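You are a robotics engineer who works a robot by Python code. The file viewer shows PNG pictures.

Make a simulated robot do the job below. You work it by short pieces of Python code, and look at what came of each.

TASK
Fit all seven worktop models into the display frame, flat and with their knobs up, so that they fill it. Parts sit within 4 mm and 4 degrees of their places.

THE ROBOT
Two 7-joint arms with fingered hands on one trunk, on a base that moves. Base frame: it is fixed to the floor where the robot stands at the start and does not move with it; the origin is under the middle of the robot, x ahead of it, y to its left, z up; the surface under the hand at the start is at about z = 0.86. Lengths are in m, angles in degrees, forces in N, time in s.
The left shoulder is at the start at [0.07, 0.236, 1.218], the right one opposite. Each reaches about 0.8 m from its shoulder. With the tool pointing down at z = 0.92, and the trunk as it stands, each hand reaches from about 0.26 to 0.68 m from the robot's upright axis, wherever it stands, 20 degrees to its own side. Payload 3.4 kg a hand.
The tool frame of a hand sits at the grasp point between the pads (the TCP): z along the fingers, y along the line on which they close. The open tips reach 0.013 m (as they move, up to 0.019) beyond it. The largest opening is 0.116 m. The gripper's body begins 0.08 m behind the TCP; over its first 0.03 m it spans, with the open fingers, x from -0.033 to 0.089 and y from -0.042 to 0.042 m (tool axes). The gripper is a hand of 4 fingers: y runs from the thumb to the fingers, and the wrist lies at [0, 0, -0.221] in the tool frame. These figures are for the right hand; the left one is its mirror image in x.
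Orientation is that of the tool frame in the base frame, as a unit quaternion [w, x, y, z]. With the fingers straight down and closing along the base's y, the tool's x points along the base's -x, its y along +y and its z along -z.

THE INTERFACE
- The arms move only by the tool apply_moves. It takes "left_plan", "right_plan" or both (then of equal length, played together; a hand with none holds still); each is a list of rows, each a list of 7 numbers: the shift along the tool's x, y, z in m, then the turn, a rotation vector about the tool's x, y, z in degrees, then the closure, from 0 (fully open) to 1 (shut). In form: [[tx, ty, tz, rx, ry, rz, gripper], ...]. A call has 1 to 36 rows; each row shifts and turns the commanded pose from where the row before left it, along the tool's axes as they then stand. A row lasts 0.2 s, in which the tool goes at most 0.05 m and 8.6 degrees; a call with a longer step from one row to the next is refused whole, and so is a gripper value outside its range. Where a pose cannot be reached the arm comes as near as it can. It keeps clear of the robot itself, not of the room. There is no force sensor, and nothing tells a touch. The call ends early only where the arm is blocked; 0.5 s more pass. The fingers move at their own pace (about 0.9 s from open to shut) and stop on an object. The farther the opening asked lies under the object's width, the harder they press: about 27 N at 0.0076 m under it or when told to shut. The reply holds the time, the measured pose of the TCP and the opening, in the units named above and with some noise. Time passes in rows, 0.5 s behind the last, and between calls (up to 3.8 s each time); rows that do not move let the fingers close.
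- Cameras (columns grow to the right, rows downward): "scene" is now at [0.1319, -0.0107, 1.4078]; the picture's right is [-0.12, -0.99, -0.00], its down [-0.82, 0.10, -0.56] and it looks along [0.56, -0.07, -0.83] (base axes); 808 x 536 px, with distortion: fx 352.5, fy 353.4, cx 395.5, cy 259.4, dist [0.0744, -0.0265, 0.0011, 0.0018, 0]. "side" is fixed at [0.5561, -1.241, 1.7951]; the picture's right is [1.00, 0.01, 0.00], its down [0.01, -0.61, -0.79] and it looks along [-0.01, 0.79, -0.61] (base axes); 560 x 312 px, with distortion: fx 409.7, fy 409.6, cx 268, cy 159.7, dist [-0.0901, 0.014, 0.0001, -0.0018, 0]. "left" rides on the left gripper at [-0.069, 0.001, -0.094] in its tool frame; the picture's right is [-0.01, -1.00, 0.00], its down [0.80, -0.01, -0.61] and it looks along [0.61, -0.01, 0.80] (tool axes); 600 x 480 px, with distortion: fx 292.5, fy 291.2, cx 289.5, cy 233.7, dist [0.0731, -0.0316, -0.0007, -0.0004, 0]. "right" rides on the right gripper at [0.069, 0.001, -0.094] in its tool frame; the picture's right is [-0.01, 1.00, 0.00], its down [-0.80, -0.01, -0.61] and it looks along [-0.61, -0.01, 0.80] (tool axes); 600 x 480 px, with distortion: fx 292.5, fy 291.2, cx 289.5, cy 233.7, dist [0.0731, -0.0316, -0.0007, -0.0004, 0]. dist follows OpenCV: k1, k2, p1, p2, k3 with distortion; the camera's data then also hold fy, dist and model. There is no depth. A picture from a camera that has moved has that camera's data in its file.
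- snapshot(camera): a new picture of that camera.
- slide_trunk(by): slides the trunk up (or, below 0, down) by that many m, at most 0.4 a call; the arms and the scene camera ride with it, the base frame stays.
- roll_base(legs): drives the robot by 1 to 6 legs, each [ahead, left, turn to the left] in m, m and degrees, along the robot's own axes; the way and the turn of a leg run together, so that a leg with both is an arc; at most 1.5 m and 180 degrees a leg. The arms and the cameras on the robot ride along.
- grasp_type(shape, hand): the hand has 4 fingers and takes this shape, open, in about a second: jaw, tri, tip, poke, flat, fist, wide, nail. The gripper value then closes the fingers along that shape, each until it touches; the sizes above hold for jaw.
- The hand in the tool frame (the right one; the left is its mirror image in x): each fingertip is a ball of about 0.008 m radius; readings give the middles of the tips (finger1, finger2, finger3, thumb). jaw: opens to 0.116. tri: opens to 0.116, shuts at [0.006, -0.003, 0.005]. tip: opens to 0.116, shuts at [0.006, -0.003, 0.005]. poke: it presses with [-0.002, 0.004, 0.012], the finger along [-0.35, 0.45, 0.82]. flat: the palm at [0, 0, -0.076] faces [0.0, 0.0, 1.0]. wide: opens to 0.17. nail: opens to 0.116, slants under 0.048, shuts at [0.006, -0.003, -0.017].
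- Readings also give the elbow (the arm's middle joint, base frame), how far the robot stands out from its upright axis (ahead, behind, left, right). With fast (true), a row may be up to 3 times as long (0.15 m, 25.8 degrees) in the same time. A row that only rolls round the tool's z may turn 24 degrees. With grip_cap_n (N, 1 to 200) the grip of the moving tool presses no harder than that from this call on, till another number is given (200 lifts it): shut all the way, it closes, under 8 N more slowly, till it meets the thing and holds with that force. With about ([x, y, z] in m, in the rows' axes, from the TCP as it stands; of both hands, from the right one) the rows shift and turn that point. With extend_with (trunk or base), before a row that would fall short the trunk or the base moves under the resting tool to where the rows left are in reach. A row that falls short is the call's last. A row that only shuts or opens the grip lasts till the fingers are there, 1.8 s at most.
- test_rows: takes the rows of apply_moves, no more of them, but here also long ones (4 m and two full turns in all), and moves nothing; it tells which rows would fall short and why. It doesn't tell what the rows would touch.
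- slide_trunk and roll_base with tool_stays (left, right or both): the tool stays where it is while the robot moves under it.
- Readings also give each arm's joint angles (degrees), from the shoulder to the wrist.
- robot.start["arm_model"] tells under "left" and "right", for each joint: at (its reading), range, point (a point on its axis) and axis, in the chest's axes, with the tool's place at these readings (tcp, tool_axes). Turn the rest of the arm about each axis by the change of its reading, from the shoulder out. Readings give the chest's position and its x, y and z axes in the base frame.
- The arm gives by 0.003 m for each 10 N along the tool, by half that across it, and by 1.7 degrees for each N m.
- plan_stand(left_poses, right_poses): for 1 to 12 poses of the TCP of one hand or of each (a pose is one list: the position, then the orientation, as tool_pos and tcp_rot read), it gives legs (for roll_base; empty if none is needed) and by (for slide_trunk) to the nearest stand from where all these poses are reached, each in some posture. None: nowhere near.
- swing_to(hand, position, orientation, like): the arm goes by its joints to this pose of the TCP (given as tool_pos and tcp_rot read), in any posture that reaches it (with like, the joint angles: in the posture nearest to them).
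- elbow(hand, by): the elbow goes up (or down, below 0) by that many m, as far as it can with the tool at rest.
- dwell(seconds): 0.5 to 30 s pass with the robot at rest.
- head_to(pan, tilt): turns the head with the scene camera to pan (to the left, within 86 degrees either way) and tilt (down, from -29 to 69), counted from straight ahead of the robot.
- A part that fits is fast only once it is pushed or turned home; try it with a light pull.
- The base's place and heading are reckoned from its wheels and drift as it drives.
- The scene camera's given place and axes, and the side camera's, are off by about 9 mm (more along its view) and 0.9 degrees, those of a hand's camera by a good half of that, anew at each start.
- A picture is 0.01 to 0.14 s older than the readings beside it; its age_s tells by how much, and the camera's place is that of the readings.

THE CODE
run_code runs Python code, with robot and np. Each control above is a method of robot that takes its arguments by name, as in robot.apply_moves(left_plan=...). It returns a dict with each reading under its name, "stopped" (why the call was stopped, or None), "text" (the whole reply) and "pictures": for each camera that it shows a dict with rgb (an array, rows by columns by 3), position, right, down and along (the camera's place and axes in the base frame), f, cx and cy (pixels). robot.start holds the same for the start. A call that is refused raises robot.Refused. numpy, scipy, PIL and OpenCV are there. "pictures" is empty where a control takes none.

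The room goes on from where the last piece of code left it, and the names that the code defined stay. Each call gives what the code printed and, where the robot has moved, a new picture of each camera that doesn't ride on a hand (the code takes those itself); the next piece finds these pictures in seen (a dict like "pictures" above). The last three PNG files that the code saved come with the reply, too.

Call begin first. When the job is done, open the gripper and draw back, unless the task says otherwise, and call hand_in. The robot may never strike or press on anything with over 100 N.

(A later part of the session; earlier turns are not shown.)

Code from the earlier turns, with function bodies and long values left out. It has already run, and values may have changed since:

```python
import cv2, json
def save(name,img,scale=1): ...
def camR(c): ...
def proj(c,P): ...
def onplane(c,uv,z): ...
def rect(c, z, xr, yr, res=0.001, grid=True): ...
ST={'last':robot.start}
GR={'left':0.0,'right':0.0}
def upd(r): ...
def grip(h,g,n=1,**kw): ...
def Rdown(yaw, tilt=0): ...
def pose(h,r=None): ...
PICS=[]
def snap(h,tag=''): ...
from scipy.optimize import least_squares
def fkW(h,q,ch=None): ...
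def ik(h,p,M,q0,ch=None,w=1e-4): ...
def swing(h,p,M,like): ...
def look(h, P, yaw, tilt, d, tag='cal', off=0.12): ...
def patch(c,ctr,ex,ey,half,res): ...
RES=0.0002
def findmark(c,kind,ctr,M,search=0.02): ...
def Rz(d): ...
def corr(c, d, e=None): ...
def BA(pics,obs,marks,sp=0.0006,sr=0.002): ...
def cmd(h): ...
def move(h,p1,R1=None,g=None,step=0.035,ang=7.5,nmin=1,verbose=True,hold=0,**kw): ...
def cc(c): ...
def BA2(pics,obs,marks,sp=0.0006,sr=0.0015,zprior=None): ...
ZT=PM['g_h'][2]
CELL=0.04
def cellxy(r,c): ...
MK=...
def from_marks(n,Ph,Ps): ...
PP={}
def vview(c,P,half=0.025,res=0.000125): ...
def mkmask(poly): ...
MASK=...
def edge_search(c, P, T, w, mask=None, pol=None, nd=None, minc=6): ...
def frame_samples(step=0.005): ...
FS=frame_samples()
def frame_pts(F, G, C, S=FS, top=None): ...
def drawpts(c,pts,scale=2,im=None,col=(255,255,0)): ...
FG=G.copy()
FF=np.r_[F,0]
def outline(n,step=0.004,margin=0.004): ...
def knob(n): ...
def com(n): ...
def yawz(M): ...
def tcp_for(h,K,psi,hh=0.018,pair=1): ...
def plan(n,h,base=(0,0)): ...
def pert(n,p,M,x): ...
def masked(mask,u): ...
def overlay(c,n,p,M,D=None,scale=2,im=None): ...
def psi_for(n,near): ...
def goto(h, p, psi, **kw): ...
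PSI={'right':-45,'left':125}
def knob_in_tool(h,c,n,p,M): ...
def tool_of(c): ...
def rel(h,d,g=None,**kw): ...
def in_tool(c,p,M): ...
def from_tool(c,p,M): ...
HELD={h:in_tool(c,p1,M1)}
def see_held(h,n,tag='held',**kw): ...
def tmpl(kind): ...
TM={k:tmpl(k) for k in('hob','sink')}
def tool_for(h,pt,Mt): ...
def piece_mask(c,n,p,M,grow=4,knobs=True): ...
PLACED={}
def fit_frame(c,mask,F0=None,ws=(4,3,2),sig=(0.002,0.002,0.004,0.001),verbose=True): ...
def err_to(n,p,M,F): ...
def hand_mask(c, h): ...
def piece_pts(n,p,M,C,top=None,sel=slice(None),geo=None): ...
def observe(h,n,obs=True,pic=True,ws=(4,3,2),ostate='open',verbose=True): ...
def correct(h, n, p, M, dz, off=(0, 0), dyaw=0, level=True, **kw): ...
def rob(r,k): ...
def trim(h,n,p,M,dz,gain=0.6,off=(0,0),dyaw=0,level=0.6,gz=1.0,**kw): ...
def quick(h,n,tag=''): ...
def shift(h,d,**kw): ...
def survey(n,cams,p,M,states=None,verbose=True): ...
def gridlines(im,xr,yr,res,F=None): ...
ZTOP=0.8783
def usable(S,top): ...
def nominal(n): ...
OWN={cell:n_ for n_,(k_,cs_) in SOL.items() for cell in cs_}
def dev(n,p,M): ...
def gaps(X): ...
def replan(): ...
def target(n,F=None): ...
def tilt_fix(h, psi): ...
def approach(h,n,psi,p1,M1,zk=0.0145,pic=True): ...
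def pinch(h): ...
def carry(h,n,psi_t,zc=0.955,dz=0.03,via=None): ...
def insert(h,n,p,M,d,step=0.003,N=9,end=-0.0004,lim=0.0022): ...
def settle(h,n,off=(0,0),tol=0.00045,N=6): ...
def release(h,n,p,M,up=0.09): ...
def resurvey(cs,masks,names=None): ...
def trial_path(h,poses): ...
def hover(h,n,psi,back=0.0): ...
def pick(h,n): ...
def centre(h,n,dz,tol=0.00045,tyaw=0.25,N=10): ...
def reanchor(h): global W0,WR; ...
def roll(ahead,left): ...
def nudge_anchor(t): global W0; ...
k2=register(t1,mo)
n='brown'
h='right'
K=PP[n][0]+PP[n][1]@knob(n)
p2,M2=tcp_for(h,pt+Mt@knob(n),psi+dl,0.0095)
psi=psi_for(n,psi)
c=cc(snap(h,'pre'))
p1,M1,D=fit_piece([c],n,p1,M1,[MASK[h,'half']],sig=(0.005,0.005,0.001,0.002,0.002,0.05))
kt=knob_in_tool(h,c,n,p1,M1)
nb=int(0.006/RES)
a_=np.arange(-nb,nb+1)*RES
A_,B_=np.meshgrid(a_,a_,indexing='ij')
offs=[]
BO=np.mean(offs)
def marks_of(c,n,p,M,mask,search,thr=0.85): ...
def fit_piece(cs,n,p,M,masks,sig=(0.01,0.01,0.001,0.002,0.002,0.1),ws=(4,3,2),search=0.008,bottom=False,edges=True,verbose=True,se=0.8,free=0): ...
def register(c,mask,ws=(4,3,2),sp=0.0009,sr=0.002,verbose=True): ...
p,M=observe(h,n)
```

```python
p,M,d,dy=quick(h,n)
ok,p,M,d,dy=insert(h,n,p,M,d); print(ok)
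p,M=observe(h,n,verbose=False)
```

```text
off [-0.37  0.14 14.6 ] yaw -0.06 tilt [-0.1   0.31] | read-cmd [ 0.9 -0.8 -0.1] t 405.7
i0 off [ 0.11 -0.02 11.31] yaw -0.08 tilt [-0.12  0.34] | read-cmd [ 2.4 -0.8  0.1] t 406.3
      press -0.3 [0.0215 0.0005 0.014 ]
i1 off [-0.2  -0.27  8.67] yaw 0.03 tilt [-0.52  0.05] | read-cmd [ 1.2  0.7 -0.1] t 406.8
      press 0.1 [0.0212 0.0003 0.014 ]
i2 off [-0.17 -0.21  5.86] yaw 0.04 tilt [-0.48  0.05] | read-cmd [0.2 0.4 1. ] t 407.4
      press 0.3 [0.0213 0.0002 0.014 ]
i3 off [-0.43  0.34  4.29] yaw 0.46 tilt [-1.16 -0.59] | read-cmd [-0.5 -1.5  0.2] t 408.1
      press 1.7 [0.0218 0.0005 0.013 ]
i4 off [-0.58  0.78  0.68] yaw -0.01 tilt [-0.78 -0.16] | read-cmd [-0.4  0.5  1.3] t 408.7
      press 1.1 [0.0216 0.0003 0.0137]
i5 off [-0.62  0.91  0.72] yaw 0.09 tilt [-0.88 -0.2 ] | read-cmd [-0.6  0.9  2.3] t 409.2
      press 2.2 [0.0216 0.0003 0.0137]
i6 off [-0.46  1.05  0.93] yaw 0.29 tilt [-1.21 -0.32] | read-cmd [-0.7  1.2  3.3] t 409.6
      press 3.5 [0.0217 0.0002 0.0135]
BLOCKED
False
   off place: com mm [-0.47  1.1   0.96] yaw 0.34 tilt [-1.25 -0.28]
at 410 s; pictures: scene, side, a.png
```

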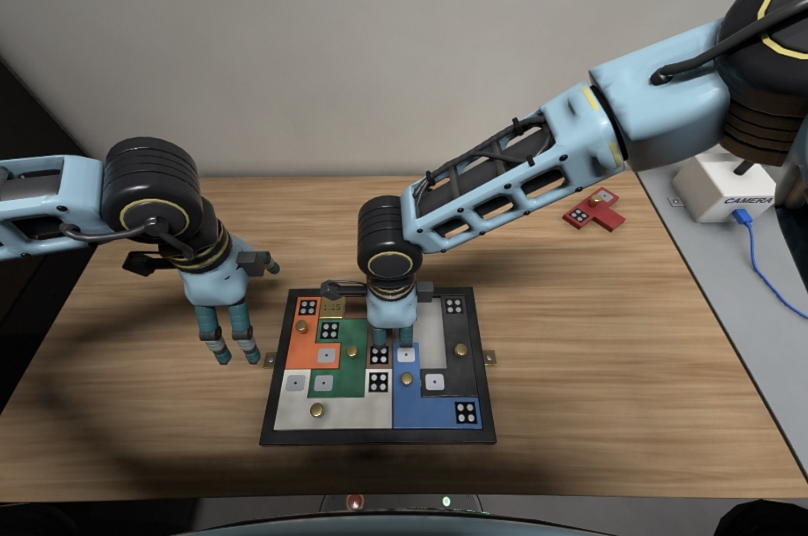

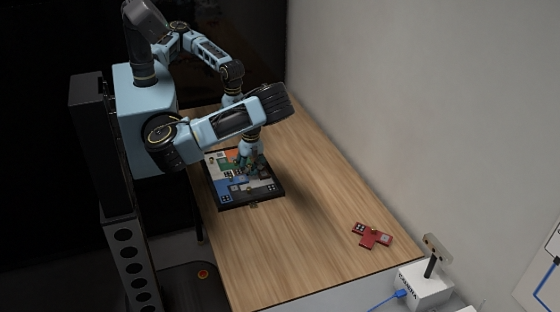

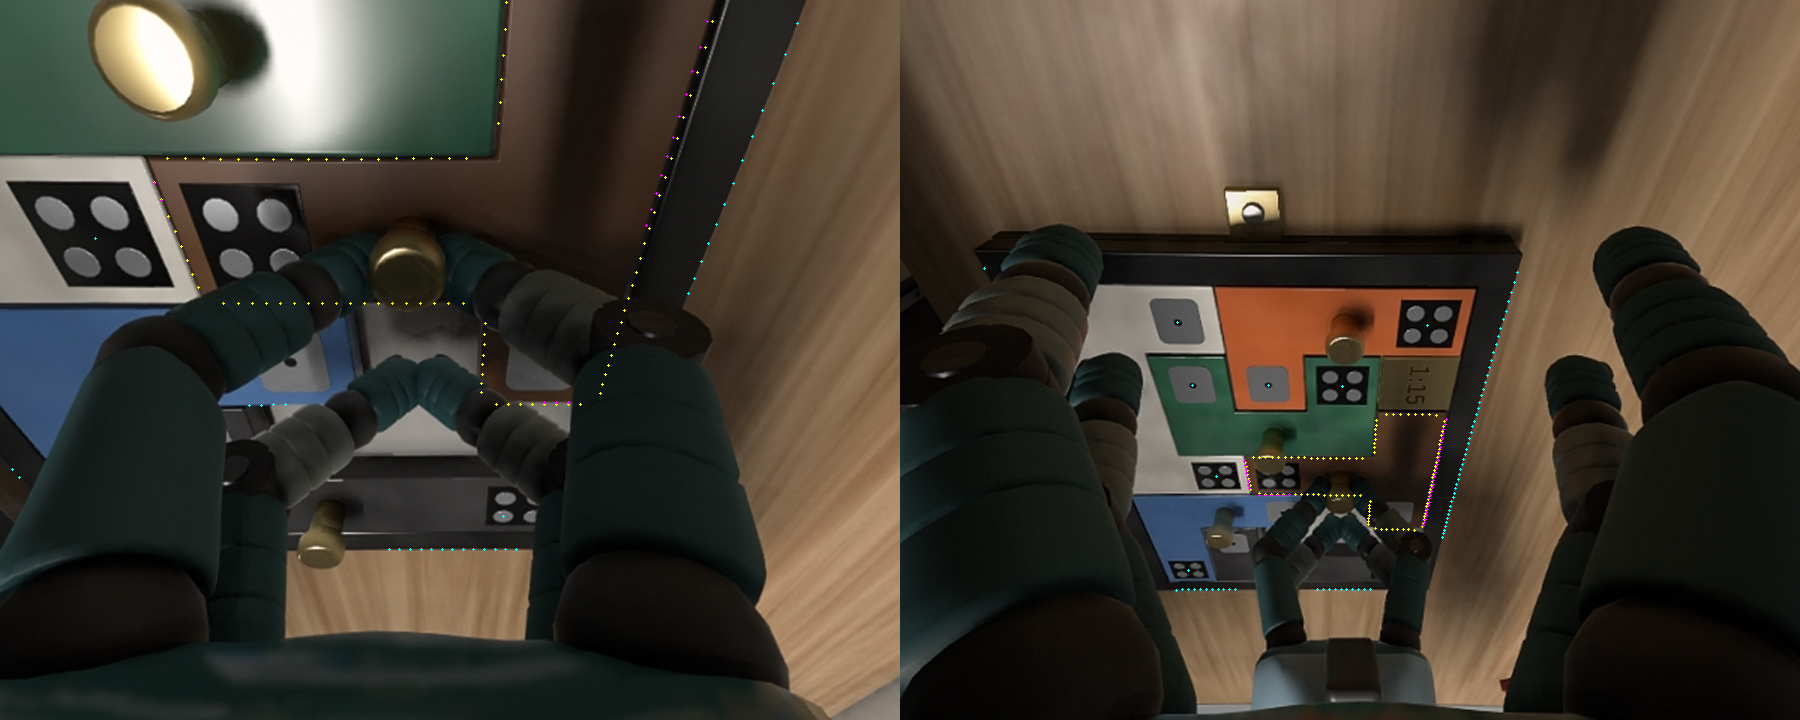

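```python
shift(h,[0,0,0.002],hold=1)
p,M,d,dy=quick(h,n)
Mf=Rz(yawz(M)); C=p+M@com(n); C[2]=ZTOP
release(h,n,C-Mf@com(n),Mf)
goto('left',[0.43,0.28,0.99],90)
look('right',[0.385,0.02,0.878],-90,22,0.26,'top'); PSI['right']=-90; t1=cc(PICS[-1])
look('right',[0.39,-0.01,0.878],0,22,0.25,'top'); PSI['right']=0; t2=cc(PICS[-1])
mo=MASK['right','open']
resurvey([t1,t2],[mo,mo],['brown']); resurvey([t1,t2],[mo,mo]); replan()
k2=register(t2,mo)
save('b.png',gridlines(rect(k2,0.8782,(0.24,0.50),(-0.14,0.20),0.00025,grid=False),(0.24,0.50),(-0.14,0.20),0.00025))
```

```text
off [0.14 0.75 0.89] yaw 0.39 tilt [-1.02 -0.08] | read-cmd [0.5 0.7 1.4] t 410.1
brown knob [0.4114 0.0304 0.8791] yaw -179.41 tilt [-0.27 -0.08] marks [3, 1] edges [58, 44] res 0.64 sd [0.24 0.33 0.33] [0.38 0.28 0.17] [-0.2 -0.3  0.2  0.2  0.3 -0.3]
   off place: com mm [-0.56  1.19  0.86] yaw 0.56 tilt [-0.27 -0.08]
left at [0.4301 0.2795 0.9909] err mm [ 0.1 -0.5  0.9] deg [-0.28 -0.2   0.04] w 0.1155
right at [0.3851 0.0274 1.0227] err mm [ 1.1 -1.9  0.5] deg [ 0.03 -0.02  0.  ] w 0.1146
   j [119.3, 28.4, -113.4, 127.4, 105.8, -46.4, 91.0]
right at [ 0.3823 -0.0089  1.0105] err mm [ 0.2  2.1 -1.8] deg [0.16 0.13 0.07] w 0.1146
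   j [102.1, 20.4, -102.7, 104.7, 120.9, -82.6, -11.4]
brown knob [0.4115 0.0298 0.8788] yaw -179.77 tilt [-0.27 -0.08] marks [2, 2] edges [52, 57] res 0.22 sd [0.09 0.07 0.22] [0.11 0.11 0.09] 
green knob [0.3717 0.0694 0.8781] yaw -90.24 tilt [-0.06 -0.19] marks [2, 2] edges [64, 23] res 0.28 sd [0.09 0.09 0.22] [0.11 0.11 0.1 ] 
orange knob [0.4124 0.1497 0.8782] yaw -90.20 tilt [ 0.2  -0.28] marks [3, 0] edges [23, 19] res 0.08 sd [0.09 0.1  0.25] [0.11 0.11 0.1 ] 
white knob [0.2925 0.1105 0.8783] yaw -90.27 tilt [ 0.19 -0.09] marks [1, 2] edges [54, 64] res 0.04 sd [0.08 0.11 0.21] [0.11 0.11 0.07] 
black knob [ 0.3721 -0.091   0.8786] yaw -89.98 tilt [0.22 0.32] marks [2, 2] edges [39, 58] res 0.21 sd [0.08 0.11 0.21] [0.11 0.11 0.08] 
blue knob [ 0.3319 -0.0105  0.8782] yaw 89.87 tilt [ 0.17 -0.13] marks [2, 2] edges [62, 90] res 0.13 sd [0.09 0.09 0.22] [0.1  0.11 0.07] 
brown knob [0.4116 0.0298 0.8787] yaw -179.77 tilt [-0.27 -0.07] marks [2, 2] edges [52, 57] res 0.21 sd [0.09 0.07 0.22] [0.11 0.11 0.09] 
orange  placed [ 0.41 -0.04] -0.27 deg min gap 0.65
brown   placed [-0.55  0.05] 0.16 deg min gap 0.59
red     aim    [-0.22 -0.5 ] 0.13 deg min gap 1.23
black   placed [-0.12 -0.82] -0.05 deg min gap 0.30
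green   placed [-0.26 -0.42] -0.31 deg min gap 0.59
blue    placed [-0.34 -0.22] -0.20 deg min gap 0.59
white   placed [0.41 0.68] -0.34 deg min gap 0.32
reg right [ 0.72  0.45 -0.31] [-0.01 -0.01  0.04] n 120 marks 10 res 0.08
at 423 s; pictures: scene, side, a.png, b.png
```

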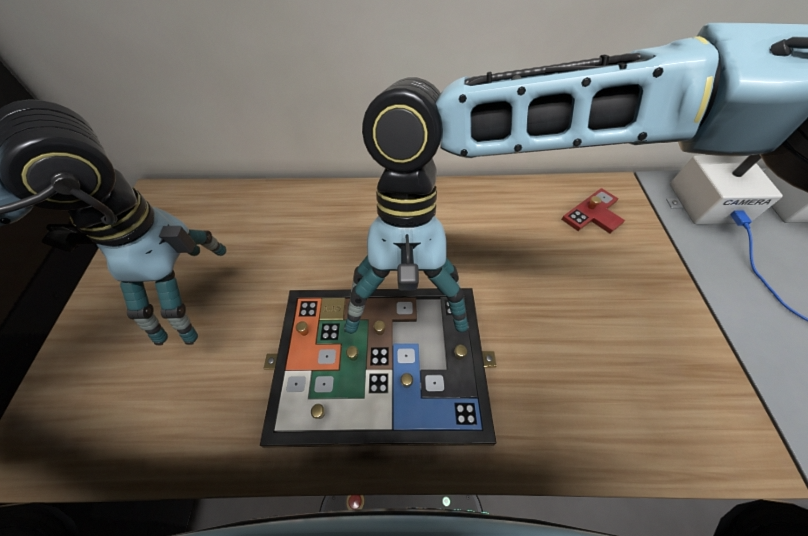

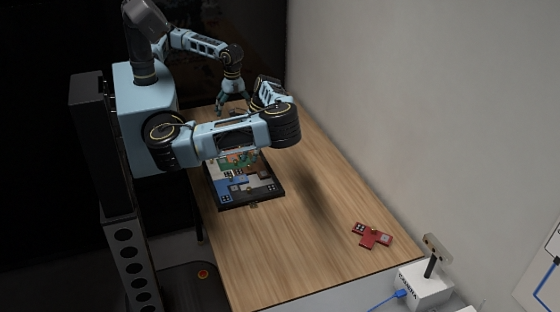

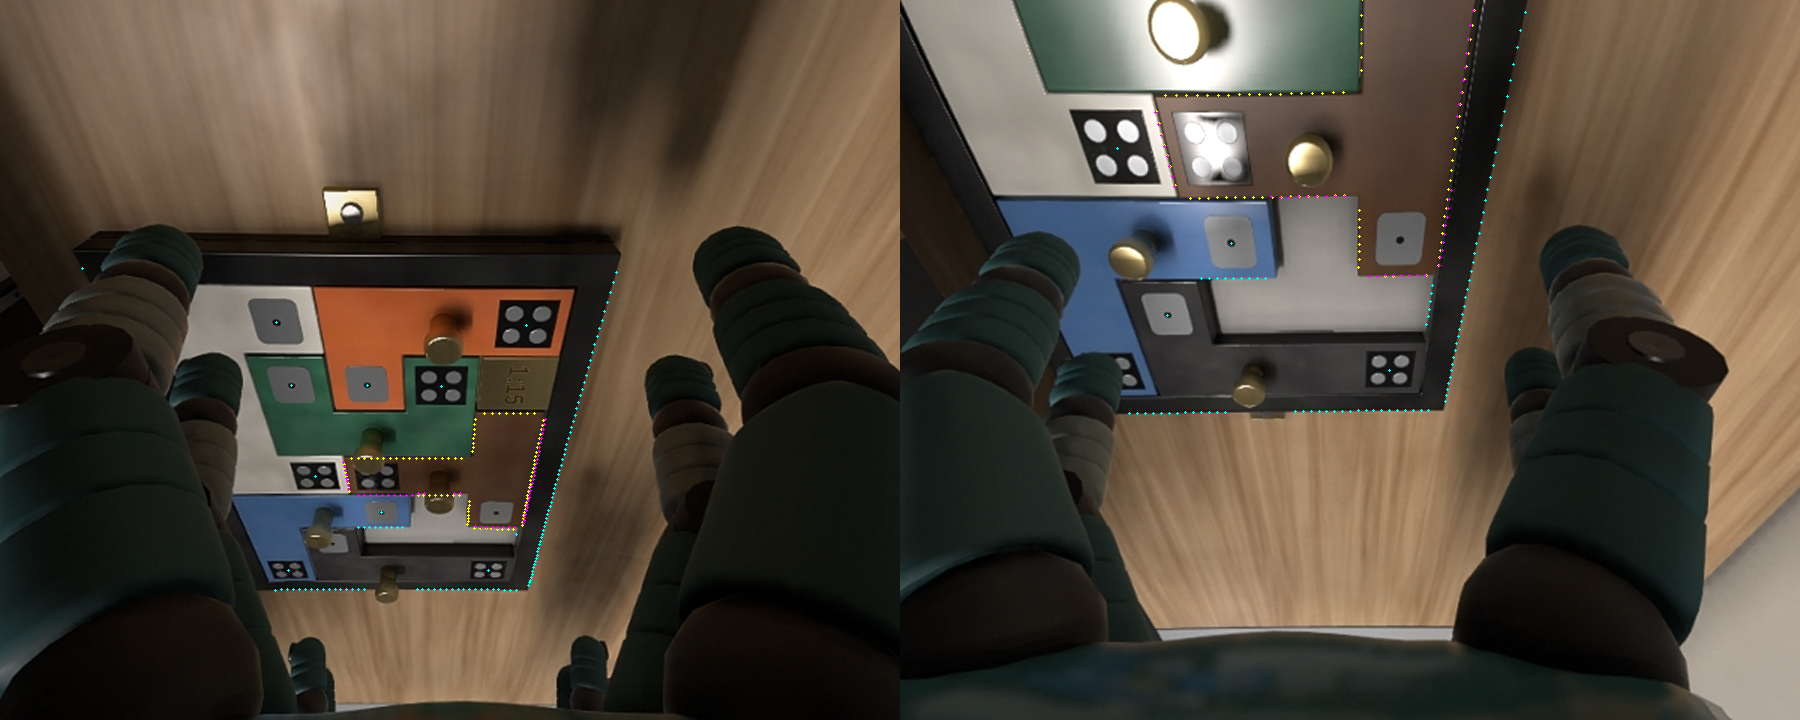

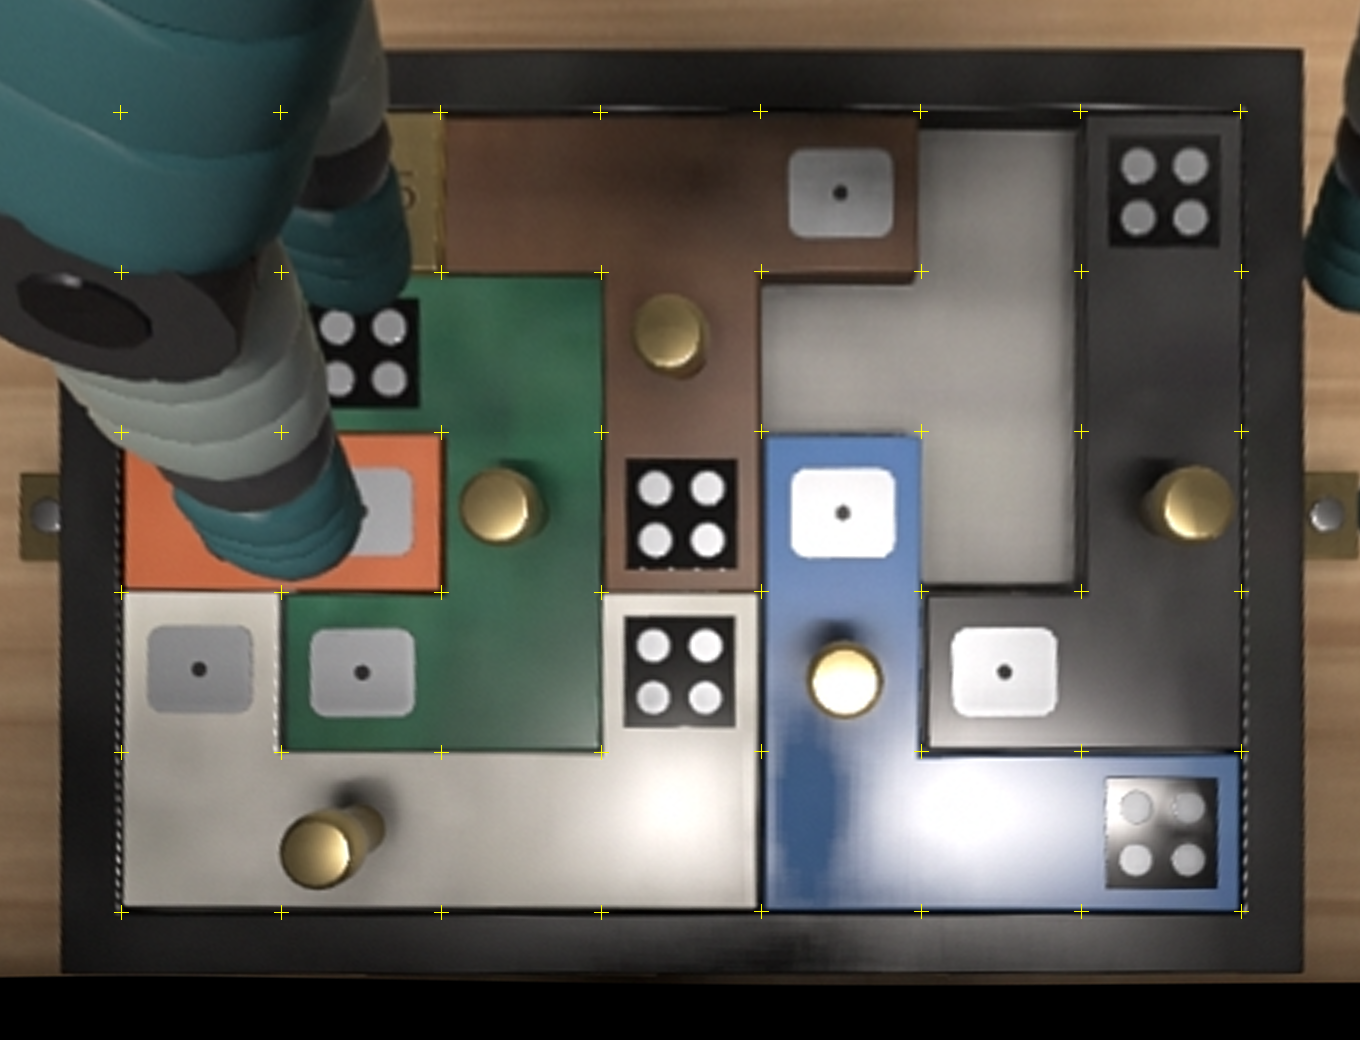

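```python
hv=[k for k in PICS if k['tag']=='hover' and k['cam']=='left'][-1]
print('table far edge',onplane(cc(hv),[(200,254),(400,257)],0.858).round(3))
n='red';h='right'
psi=psi_for(n,-52); K=PP[n][0]+PP[n][1]@knob(n); p,M=tcp_for(h,K,psi,0.0095); print(psi,p)
p2,M2=tcp_for(h,np.array([0.46,-0.27,ZT]),psi-80,0.0095)
r=trial_path(h,[([0.52,-0.25,0.99],Rdown(-30)),(p+[0,0,0.08],M),(p,M),(p+[0,0,0.06],M),(p2+[0,0,0.06],M2),(p2,M2)])
```

```text
Traceback (most recent call last):
  File "code76", line 3, in <module>
    print('table far edge',onplane(cc(hv),[(200,254),(400,257)],0.858).round(3))
                           ~~~~~~~^^^^^^^^^^^^^^^^^^^^^^^^^^^^^^^^^^^^
  File "code2", line 24, in onplane
    d=ray(c,uv); t=(z-c['position'][2])/d[:,2]
  File "code2", line 20, in ray
    n=cv2.undistortPointsIter(uv,K(c),np.array(c['dist']),None,None,(3,100,1e-9)).reshape(-1,2)
                                 ~^^^
TypeError: 'numpy.ndarray' object is not callable
at 423 s; pictures: none, as the robot has not moved
```

```python
def ray(c,uv):
    uv=np.asarray(uv,float).reshape(-1,1,2); Km=np.array([[c['f'],0,c['cx']],[0,c['fy'],c['cy']],[0,0,1.]])
    nn=cv2.undistortPointsIter(uv,Km,np.array(c['dist']),None,None,(3,100,1e-9)).reshape(-1,2)
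    d=np.c_[nn,np.ones(len(nn))]@camR(c); return d/np.linalg.norm(d,axis=1,keepdims=True)
print('table far edge',onplane(cc(hv),[(200,254),(400,257)],0.858).round(3))
n='red';h='right'
psi=psi_for(n,-52); K=PP[n][0]+PP[n][1]@knob(n); p,M=tcp_for(h,K,psi,0.0095); print(psi,p)
p2,M2=tcp_for(h,np.array([0.46,-0.27,ZT]),psi-80,0.0095)
r=trial_path(h,[([0.52,-0.25,0.99],Rdown(-30)),(p+[0,0,0.08],M),(p,M),(p+[0,0,0.06],M),(p2+[0,0,0.06],M2),(p2,M2)])
```

```text
table far edge [[ 0.782 -0.019  0.858]
 [ 0.782  0.174  0.858]]
-52.354676221385546 [ 0.68474456 -0.39685951  0.88469956]
9 right hand would fall short: row 5, 6 (row 5: the arm is stretched; short by 0.029 m and 0.0 degrees; another posture of the arm reaches the last pose; with extend_with the robot looks for a place from which the rows are in reach)
at 423 s; pictures: scene, side
```

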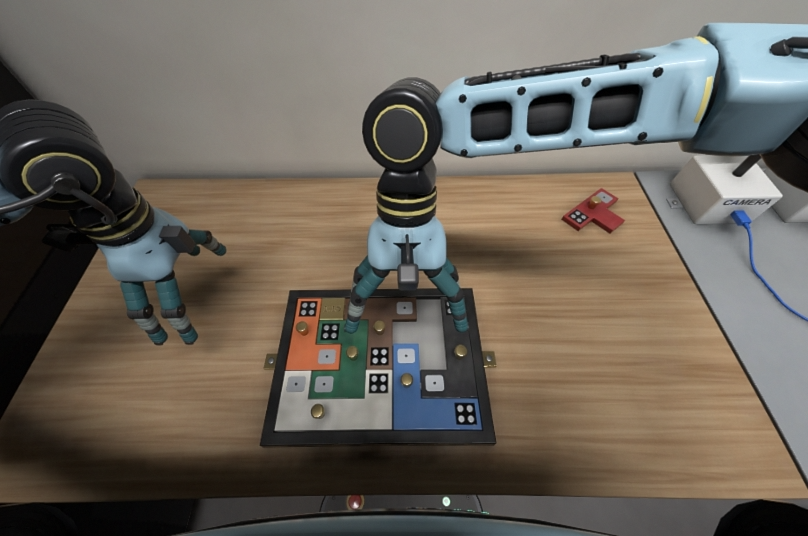

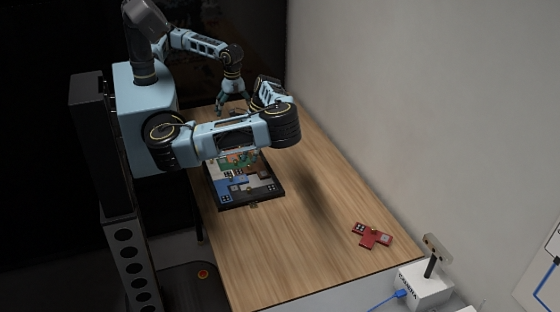

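```python
look('right',[0.372-0.03,0.03+0.045,0.878],0,22,0.27,'x'); PSI['right']=0
roll(0.04,-0.06); upd(robot.dwell(seconds=1)); reanchor('right')
r=trial_path(h,[([0.54,-0.27,0.99],Rdown(-30)),(p+[0,0,0.08],M),(p,M),(p+[0,0,0.06],M),(p2+[0,0,0.06],M2),(p2,M2)])
print(ST['last']['stands out'],pose('left')[0],pose('right')[0])
```

```text
right at [0.3311 0.0763 1.0289] err mm [-0.1  2.3 -3.2] deg [-0.1  -0.07  0.1 ] w 0.1146
   j [102.0, 4.7, -97.5, 99.7, 122.9, -80.8, -0.1]
[0.2082, -0.2928, 20.9] [ 0.101 -0.055  1.22 ]
anchor 10 [-0.7  0.7] 0.09 deg res mm 0.20449601179300947 at frame [-0.8  1.3]
anchor 10 [-0.  0.] -0.00 deg res mm 0.1963428950879642 at frame [-0.  0.]
10 every row is in reach
[0.446, 0.263, 0.565, 0.296] [0.46870184 0.22121882 0.9905    ] [0.36870973 0.01699809 1.029     ]
at 427 s; pictures: scene, side
```

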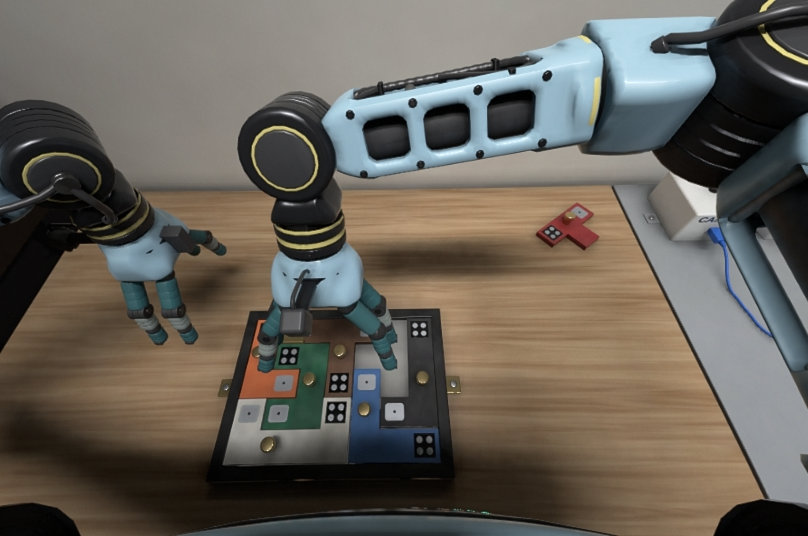

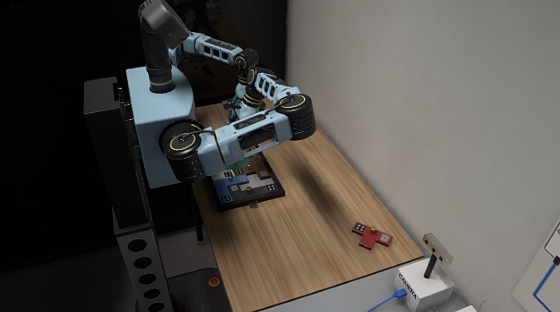

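```python
goto(h,[0.54,-0.27,0.99],-30,g=0.64)
goto(h,p+[-0.025,0.01,0.085],psi,hold=3)
c=cc(snap(h,'hover')); p1,M1,D=fit_piece([c],n,*PP[n],[MASK[h,'half']],search=0.015)
print(ST['last'][h+'_joint angles'],ST['last']['stands out'],'moved mm',((p1+M1@knob(n)-K)*1e3).round(1))
save('b.png',overlay(c,n,p1,M1,D[0],2))
```

```text
right at [ 0.5383 -0.2712  0.9912] err mm [-1.7 -1.2  1.2] deg [-0.11  0.3   0.11] w 0.0413
right at [ 0.6613 -0.3866  0.9718] err mm [1.5 0.3 2.1] deg [-0.44  0.18  0.18] w 0.0413
red knob [ 0.6739 -0.3805  0.8707] yaw -52.18 tilt [ 0.02 -0.02] marks [2] edges [58] res 0.13 sd [0.09 0.1  0.31] [0.11 0.11 0.09] 
[101.0, 47.8, -112.7, 73.4, 101.1, -78.5, -14.5] [0.627, 0.263, 0.564, 0.491] moved mm [0.8 1.4 0.5]
at 433 s; pictures: scene, side, b.png
```

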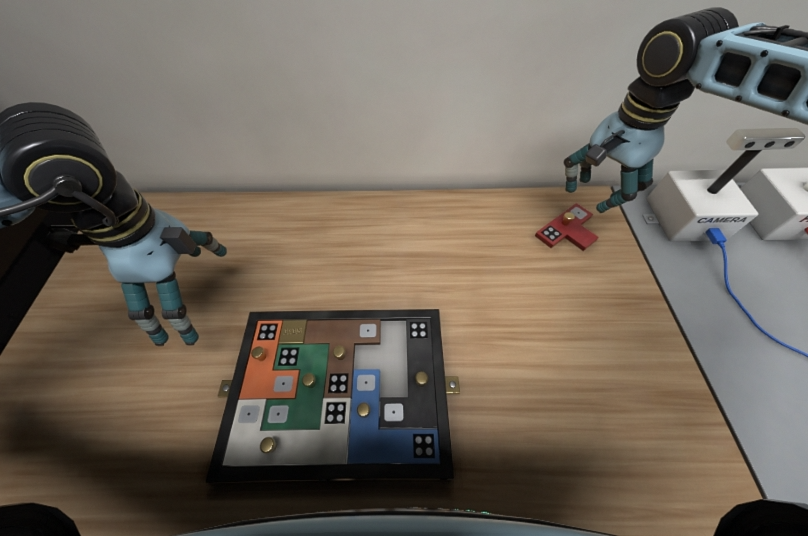

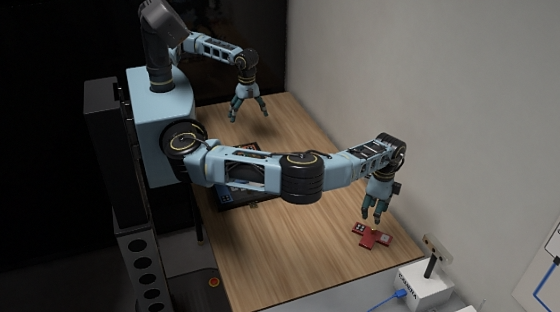

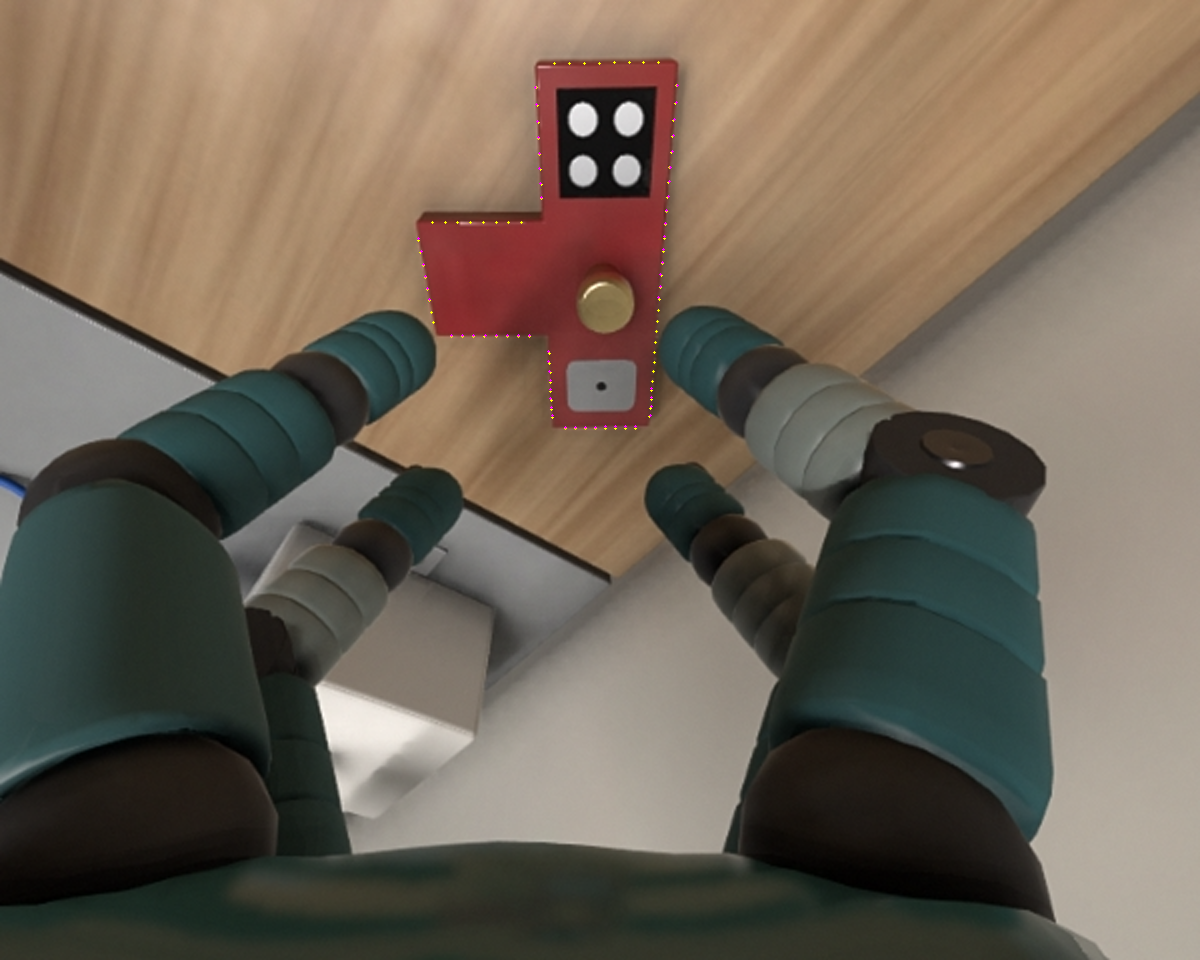

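```python
PP[n]=(p1,M1); psi=psi_for(n,psi)
p1,M1=approach(h,n,psi,p1,M1,zk=0.0155,pic=False); print(ST['last']['stands out'])
a,b=HELD[h]; kt=a+b@knob(n); print(kt)
assert abs(kt[0]-0.019)<0.0013 and abs(kt[1])<0.002 and kt[2]<0.0172
pick(h,n)
```

```text
right at [ 0.6842 -0.3964  0.9145] err mm [ 0.1 -0.6  1.4] deg [-0.16 -0.02  0.01] w 0.0413
red knob [ 0.6732 -0.3812  0.8706] yaw -52.18 tilt [ 0.02 -0.04] marks [3] edges [56] res 0.27 sd [0.04 0.05 0.18] [0.11 0.1  0.07] 
  knob off [-0.7  1.8 29. ]
  knob off [-0.6 -1.3  2.4]
  knob off [ 0.2 -1.1  0.6]
[0.653, 0.263, 0.564, 0.459]
[ 0.01915303 -0.00108977  0.01610688]
0.008 [[0.0194, 0.0102, 0.0035], [-0.0193, 0.0051, 0.0041], [-0.0187, -0.0064, 0.004], [0.0176, -0.0135, 0.0036]]
red knob [ 0.6743 -0.3811  0.8675] yaw -52.20 tilt [ 0.82 -0.05] marks [2] edges [34] res 0.17 sd [0.06 0.07 0.37] [0.49 0.54 0.12] 
   in tool: knob [ 0.0194 -0.0012  0.0161] yaw 179.98 tilt [-0.89  0.53]
red knob [ 0.6732 -0.381   0.8861] yaw -52.28 tilt [1.17 0.63] marks [2] edges [34] res 0.14 sd [0.06 0.06 0.35] [0.45 0.52 0.11] 
   in tool: knob [ 0.0195 -0.0013  0.0156] yaw -179.94 tilt [-0.49  1.28]
red knob [ 0.6731 -0.3812  0.886 ] yaw -52.27 tilt [1.08 0.74] marks [2] edges [34] res 0.13 sd [0.06 0.06 0.35] [0.47 0.53 0.11] 
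   in tool: knob [ 0.0195 -0.0013  0.0156] yaw -179.97 tilt [-0.34  1.28]
at 444 s; pictures: scene, side, a.png
```

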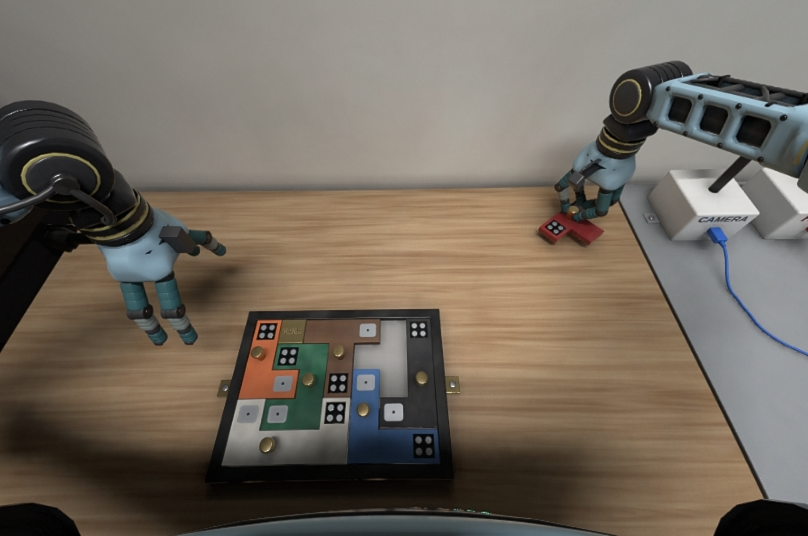

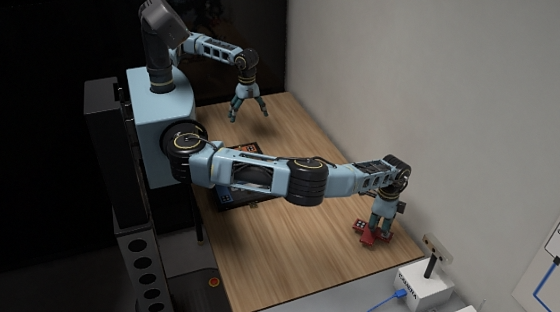

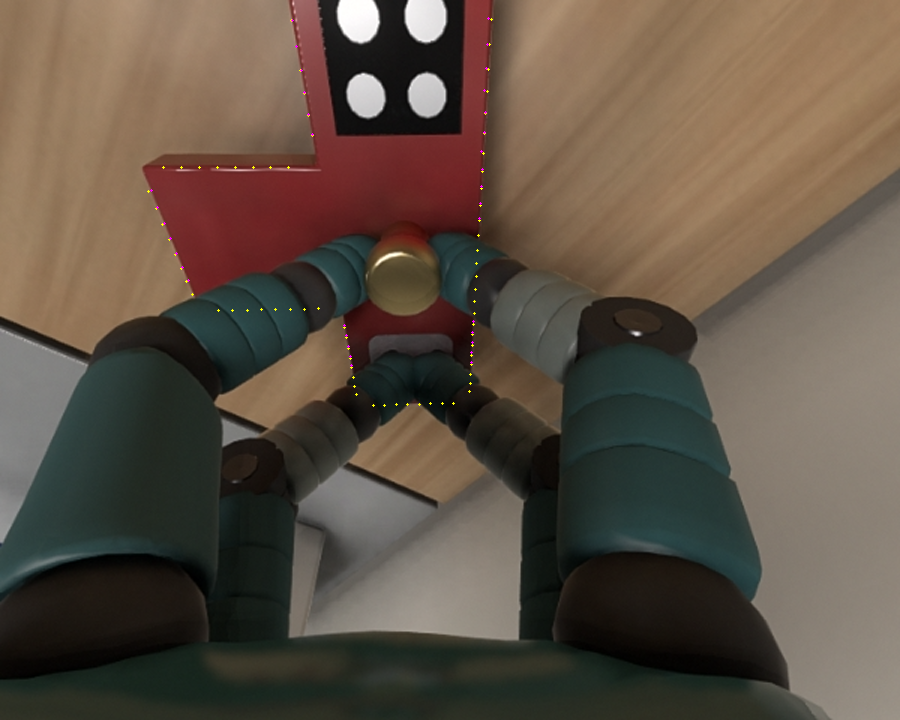

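```python
shift(h,[0,0,0.025],step=0.015); shift(h,[-0.06,0.03,0],step=0.025)
p2,M2=tcp_for(h,np.array([0.50,-0.27,ZT]),-135,0.0095)
goto(h,p2+[0,0,0.035],-135,step=0.025,ang=6)
move(h,p2+[0,0,0.008],step=0.01,hold=2)
c,p1,M1,D=see_held(h,n)
dz=(p1+M1@com(n))[2]-ZT; print(dz); assert 0<dz<0.016
shift(h,[0,0,-dz],step=0.003,hold=2)
c,p1,M1,D=see_held(h,n)
grip(h,0.9); grip(h,0.84); grip(h,0.70)
shift(h,[0,0,0.03],step=0.01); shift(h,[0,0,0.055],g=0,hold=2)
Mf=Rz(yawz(M1)); C=p1+M1@knob(n); C[2]=ZT
c=cc(snap(h,'hover')); p1,M1,D=fit_piece([c],n,C-Mf@knob(n),Mf,[MASK[h,'open']]); PP[n]=(p1,M1)
psi=psi_for(n,45); print(psi)
p1,M1=hover(h,n,psi)
```

```text
right at [ 0.4869 -0.282   0.9219] err mm [0.3 1.5 2.2] deg [-0.14  0.09  0.18] w 0.0083
right at [ 0.4872 -0.2806  0.8938] err mm [0.6 2.9 1.1] deg [-0.05  0.22  0.27] w 0.0083
red knob [ 0.5009 -0.2664  0.8801] yaw -134.44 tilt [-0.03 -0.17] marks [2] edges [28] res 0.23 sd [0.07 0.06 0.38] [0.6  0.47 0.12] 
   in tool: knob [ 0.0196 -0.0014  0.0147] yaw 179.77 tilt [-0.34  0.12]
0.009893301395028087
red knob [ 0.5013 -0.2669  0.8702] yaw -134.51 tilt [-1.08 -0.23] marks [1] edges [31] res 0.23 sd [0.08 0.11 0.44] [0.62 0.68 0.13] 
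   in tool: knob [ 0.0198 -0.0015  0.0142] yaw 179.83 tilt [-0.97 -0.52]
red knob [ 0.5007 -0.2677  0.8714] yaw -134.42 tilt [0.02 0.05] marks [3] edges [64] res 0.68 sd [0.07 0.06 0.3 ] [0.11 0.11 0.09] 
45.580764237998295
right at [ 0.5006 -0.2661  0.9751] err mm [0.3 2.7 1.5] deg [-0.28 -0.23  0.21] w 0.1158
right at [ 0.5137 -0.2531  0.9794] err mm [-0.2  1.   0. ] deg [-0.27  0.17  0.01] w 0.1158
red knob [ 0.5004 -0.2669  0.8705] yaw -134.39 tilt [0.05 0.07] marks [2] edges [64] res 0.28 sd [0.07 0.07 0.29] [0.11 0.11 0.09] 
[106.1, 54.8, -111.1, 118.4, 94.4, -79.0, -73.8] moved mm [-0.3  0.8 -0.9]
at 465 s; pictures: scene, side, b.png
```

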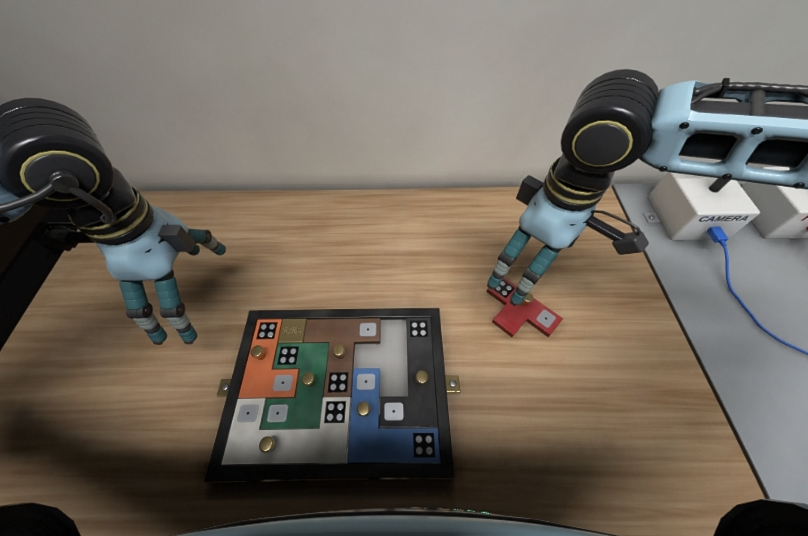

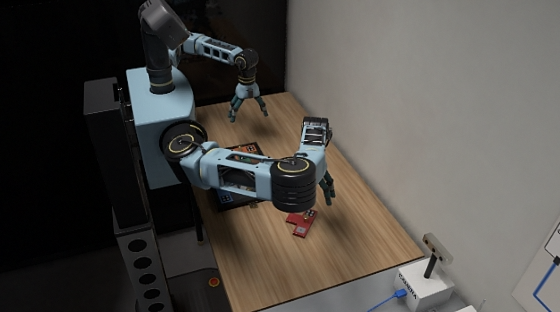

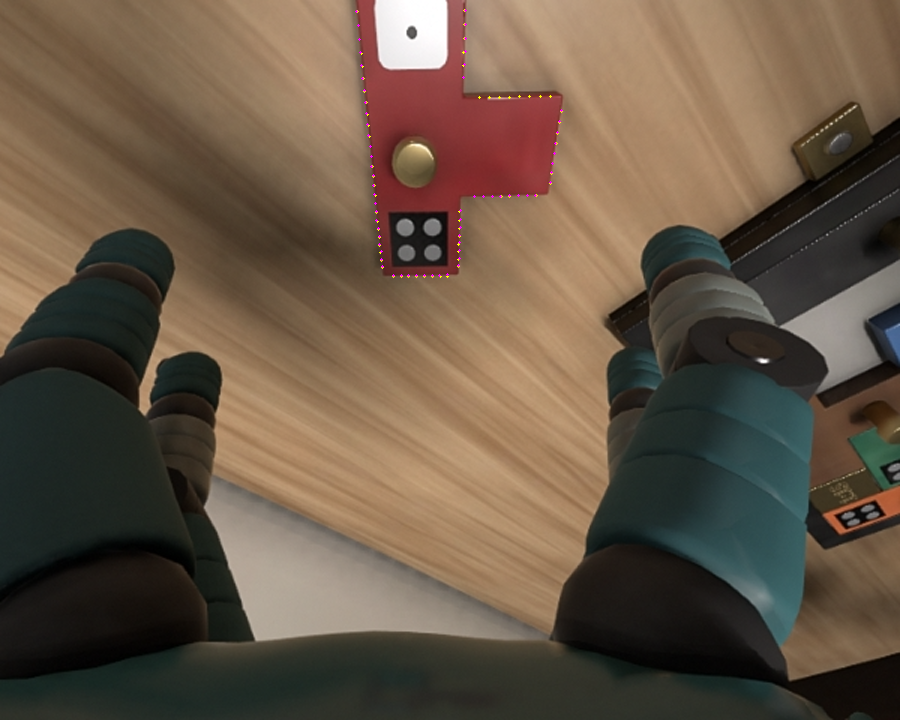

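```python
psi=psi_for(n,psi)
p1,M1=approach(h,n,psi,p1,M1,zk=0.0152,pic=False)
a,b=HELD[h]; kt=a+b@knob(n); print(kt)
assert abs(kt[0]-0.019)<0.0013 and abs(kt[1])<0.002 and kt[2]<0.0172
pick(h,n)
a,b=HELD[h]; assert np.degrees(np.hypot(*b[:2,2]))<5
carry(h,n,0,zc=0.96,dz=0.04)
goto('left',[0.40,0.105,0.965],95,hold=2); print(ST['last']['left_joint angles'])
p,M=observe(h,n,ws=(5,4,3,2))
```

```text
right at [ 0.5147 -0.2524  0.9161] err mm [0.7 1.9 0.9] deg [-0.25  0.06 -0.02] w 0.0403
red knob [ 0.5012 -0.2674  0.869 ] yaw -134.33 tilt [0.11 0.12] marks [2] edges [57] res 0.26 sd [0.05 0.05 0.17] [0.11 0.11 0.07] 
  knob off [ 0.2 -0.3 30.9]
  knob off [-0.3 -1.1  1.7]
  knob off [0.1 0.1 0.5]
[0.01912909 0.00006415 0.01572679]
0.0128 [[0.0193, 0.0089, 0.0031], [-0.0189, 0.0096, 0.0019], [-0.0185, -0.0015, 0.0006], [0.0196, -0.0145, 0.0026]]
red knob [ 0.501  -0.2681  0.8696] yaw -132.99 tilt [1.24 4.59] marks [1] edges [22] res 0.51 sd [0.16 0.17 0.61] [0.66 1.09 0.32] 
   in tool: knob [ 0.0201 -0.0008  0.0166] yaw -1.62 tilt [-3.86  2.35]
red knob [ 0.5015 -0.2703  0.8866] yaw -135.46 tilt [0.4  1.44] marks [1] edges [34] res 0.17 sd [0.07 0.07 0.3 ] [0.43 0.58 0.14] 
   in tool: knob [ 0.02   -0.0029  0.0148] yaw 0.98 tilt [-1.19  0.73]
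red knob [ 0.5015 -0.2703  0.8867] yaw -135.42 tilt [0.12 1.38] marks [1] edges [34] res 0.10 sd [0.07 0.07 0.3 ] [0.42 0.58 0.13] 
   in tool: knob [ 0.02   -0.0029  0.0146] yaw 0.95 tilt [-0.94  0.86]
to [ 0.4317 -0.0476  0.8933] 1.1520921947406748
right at [ 0.4329 -0.0441  0.9597] err mm [ 1.   4.2 -0.3] deg [-0.36 -0.06  0.04] w 0.0127
right at [ 0.4314 -0.0499  0.935 ] err mm [0.6 1.9 1.4] deg [-0.07  0.2   0.09] w 0.0127
[98.1, 17.1, -108.1, 116.3, 89.1, -71.5, 7.3] [0.446, 0.263, 0.565, 0.352]
left at [0.3977 0.1055 0.9666] err mm [-2.3  0.5  1.6] deg [ 0.02  0.16 -0.07] w 0.1155
[95.8, 58.7, -105.2, 142.5, -96.3, 81.5, 88.5]
reg right [ 1.08 -1.04  0.36] [-0.02 -0.07 -0.09] n 40 marks 4 res 0.14
reg left [ 0.93 -0.22  1.03] [ 0.05 -0.06 -0.1 ] n 85 marks 12 res 0.18
red knob [ 0.4113 -0.0547  0.9197] yaw -179.88 tilt [-0.72 -0.01] marks [1, 1] edges [33, 32] res 0.19 sd [0.29 0.38 0.35] [0.36 0.28 0.12] [-0.   0.1 -0.1  0.  -0.1  0.1]
   in tool: knob [ 0.0202 -0.003   0.0143] yaw 0.95 tilt [-0.02  0.96]
   off place: com mm [-0.69 -4.03 41.37] yaw -0.08 tilt [-0.72 -0.01]
at 482 s; pictures: scene, side, a.png
```

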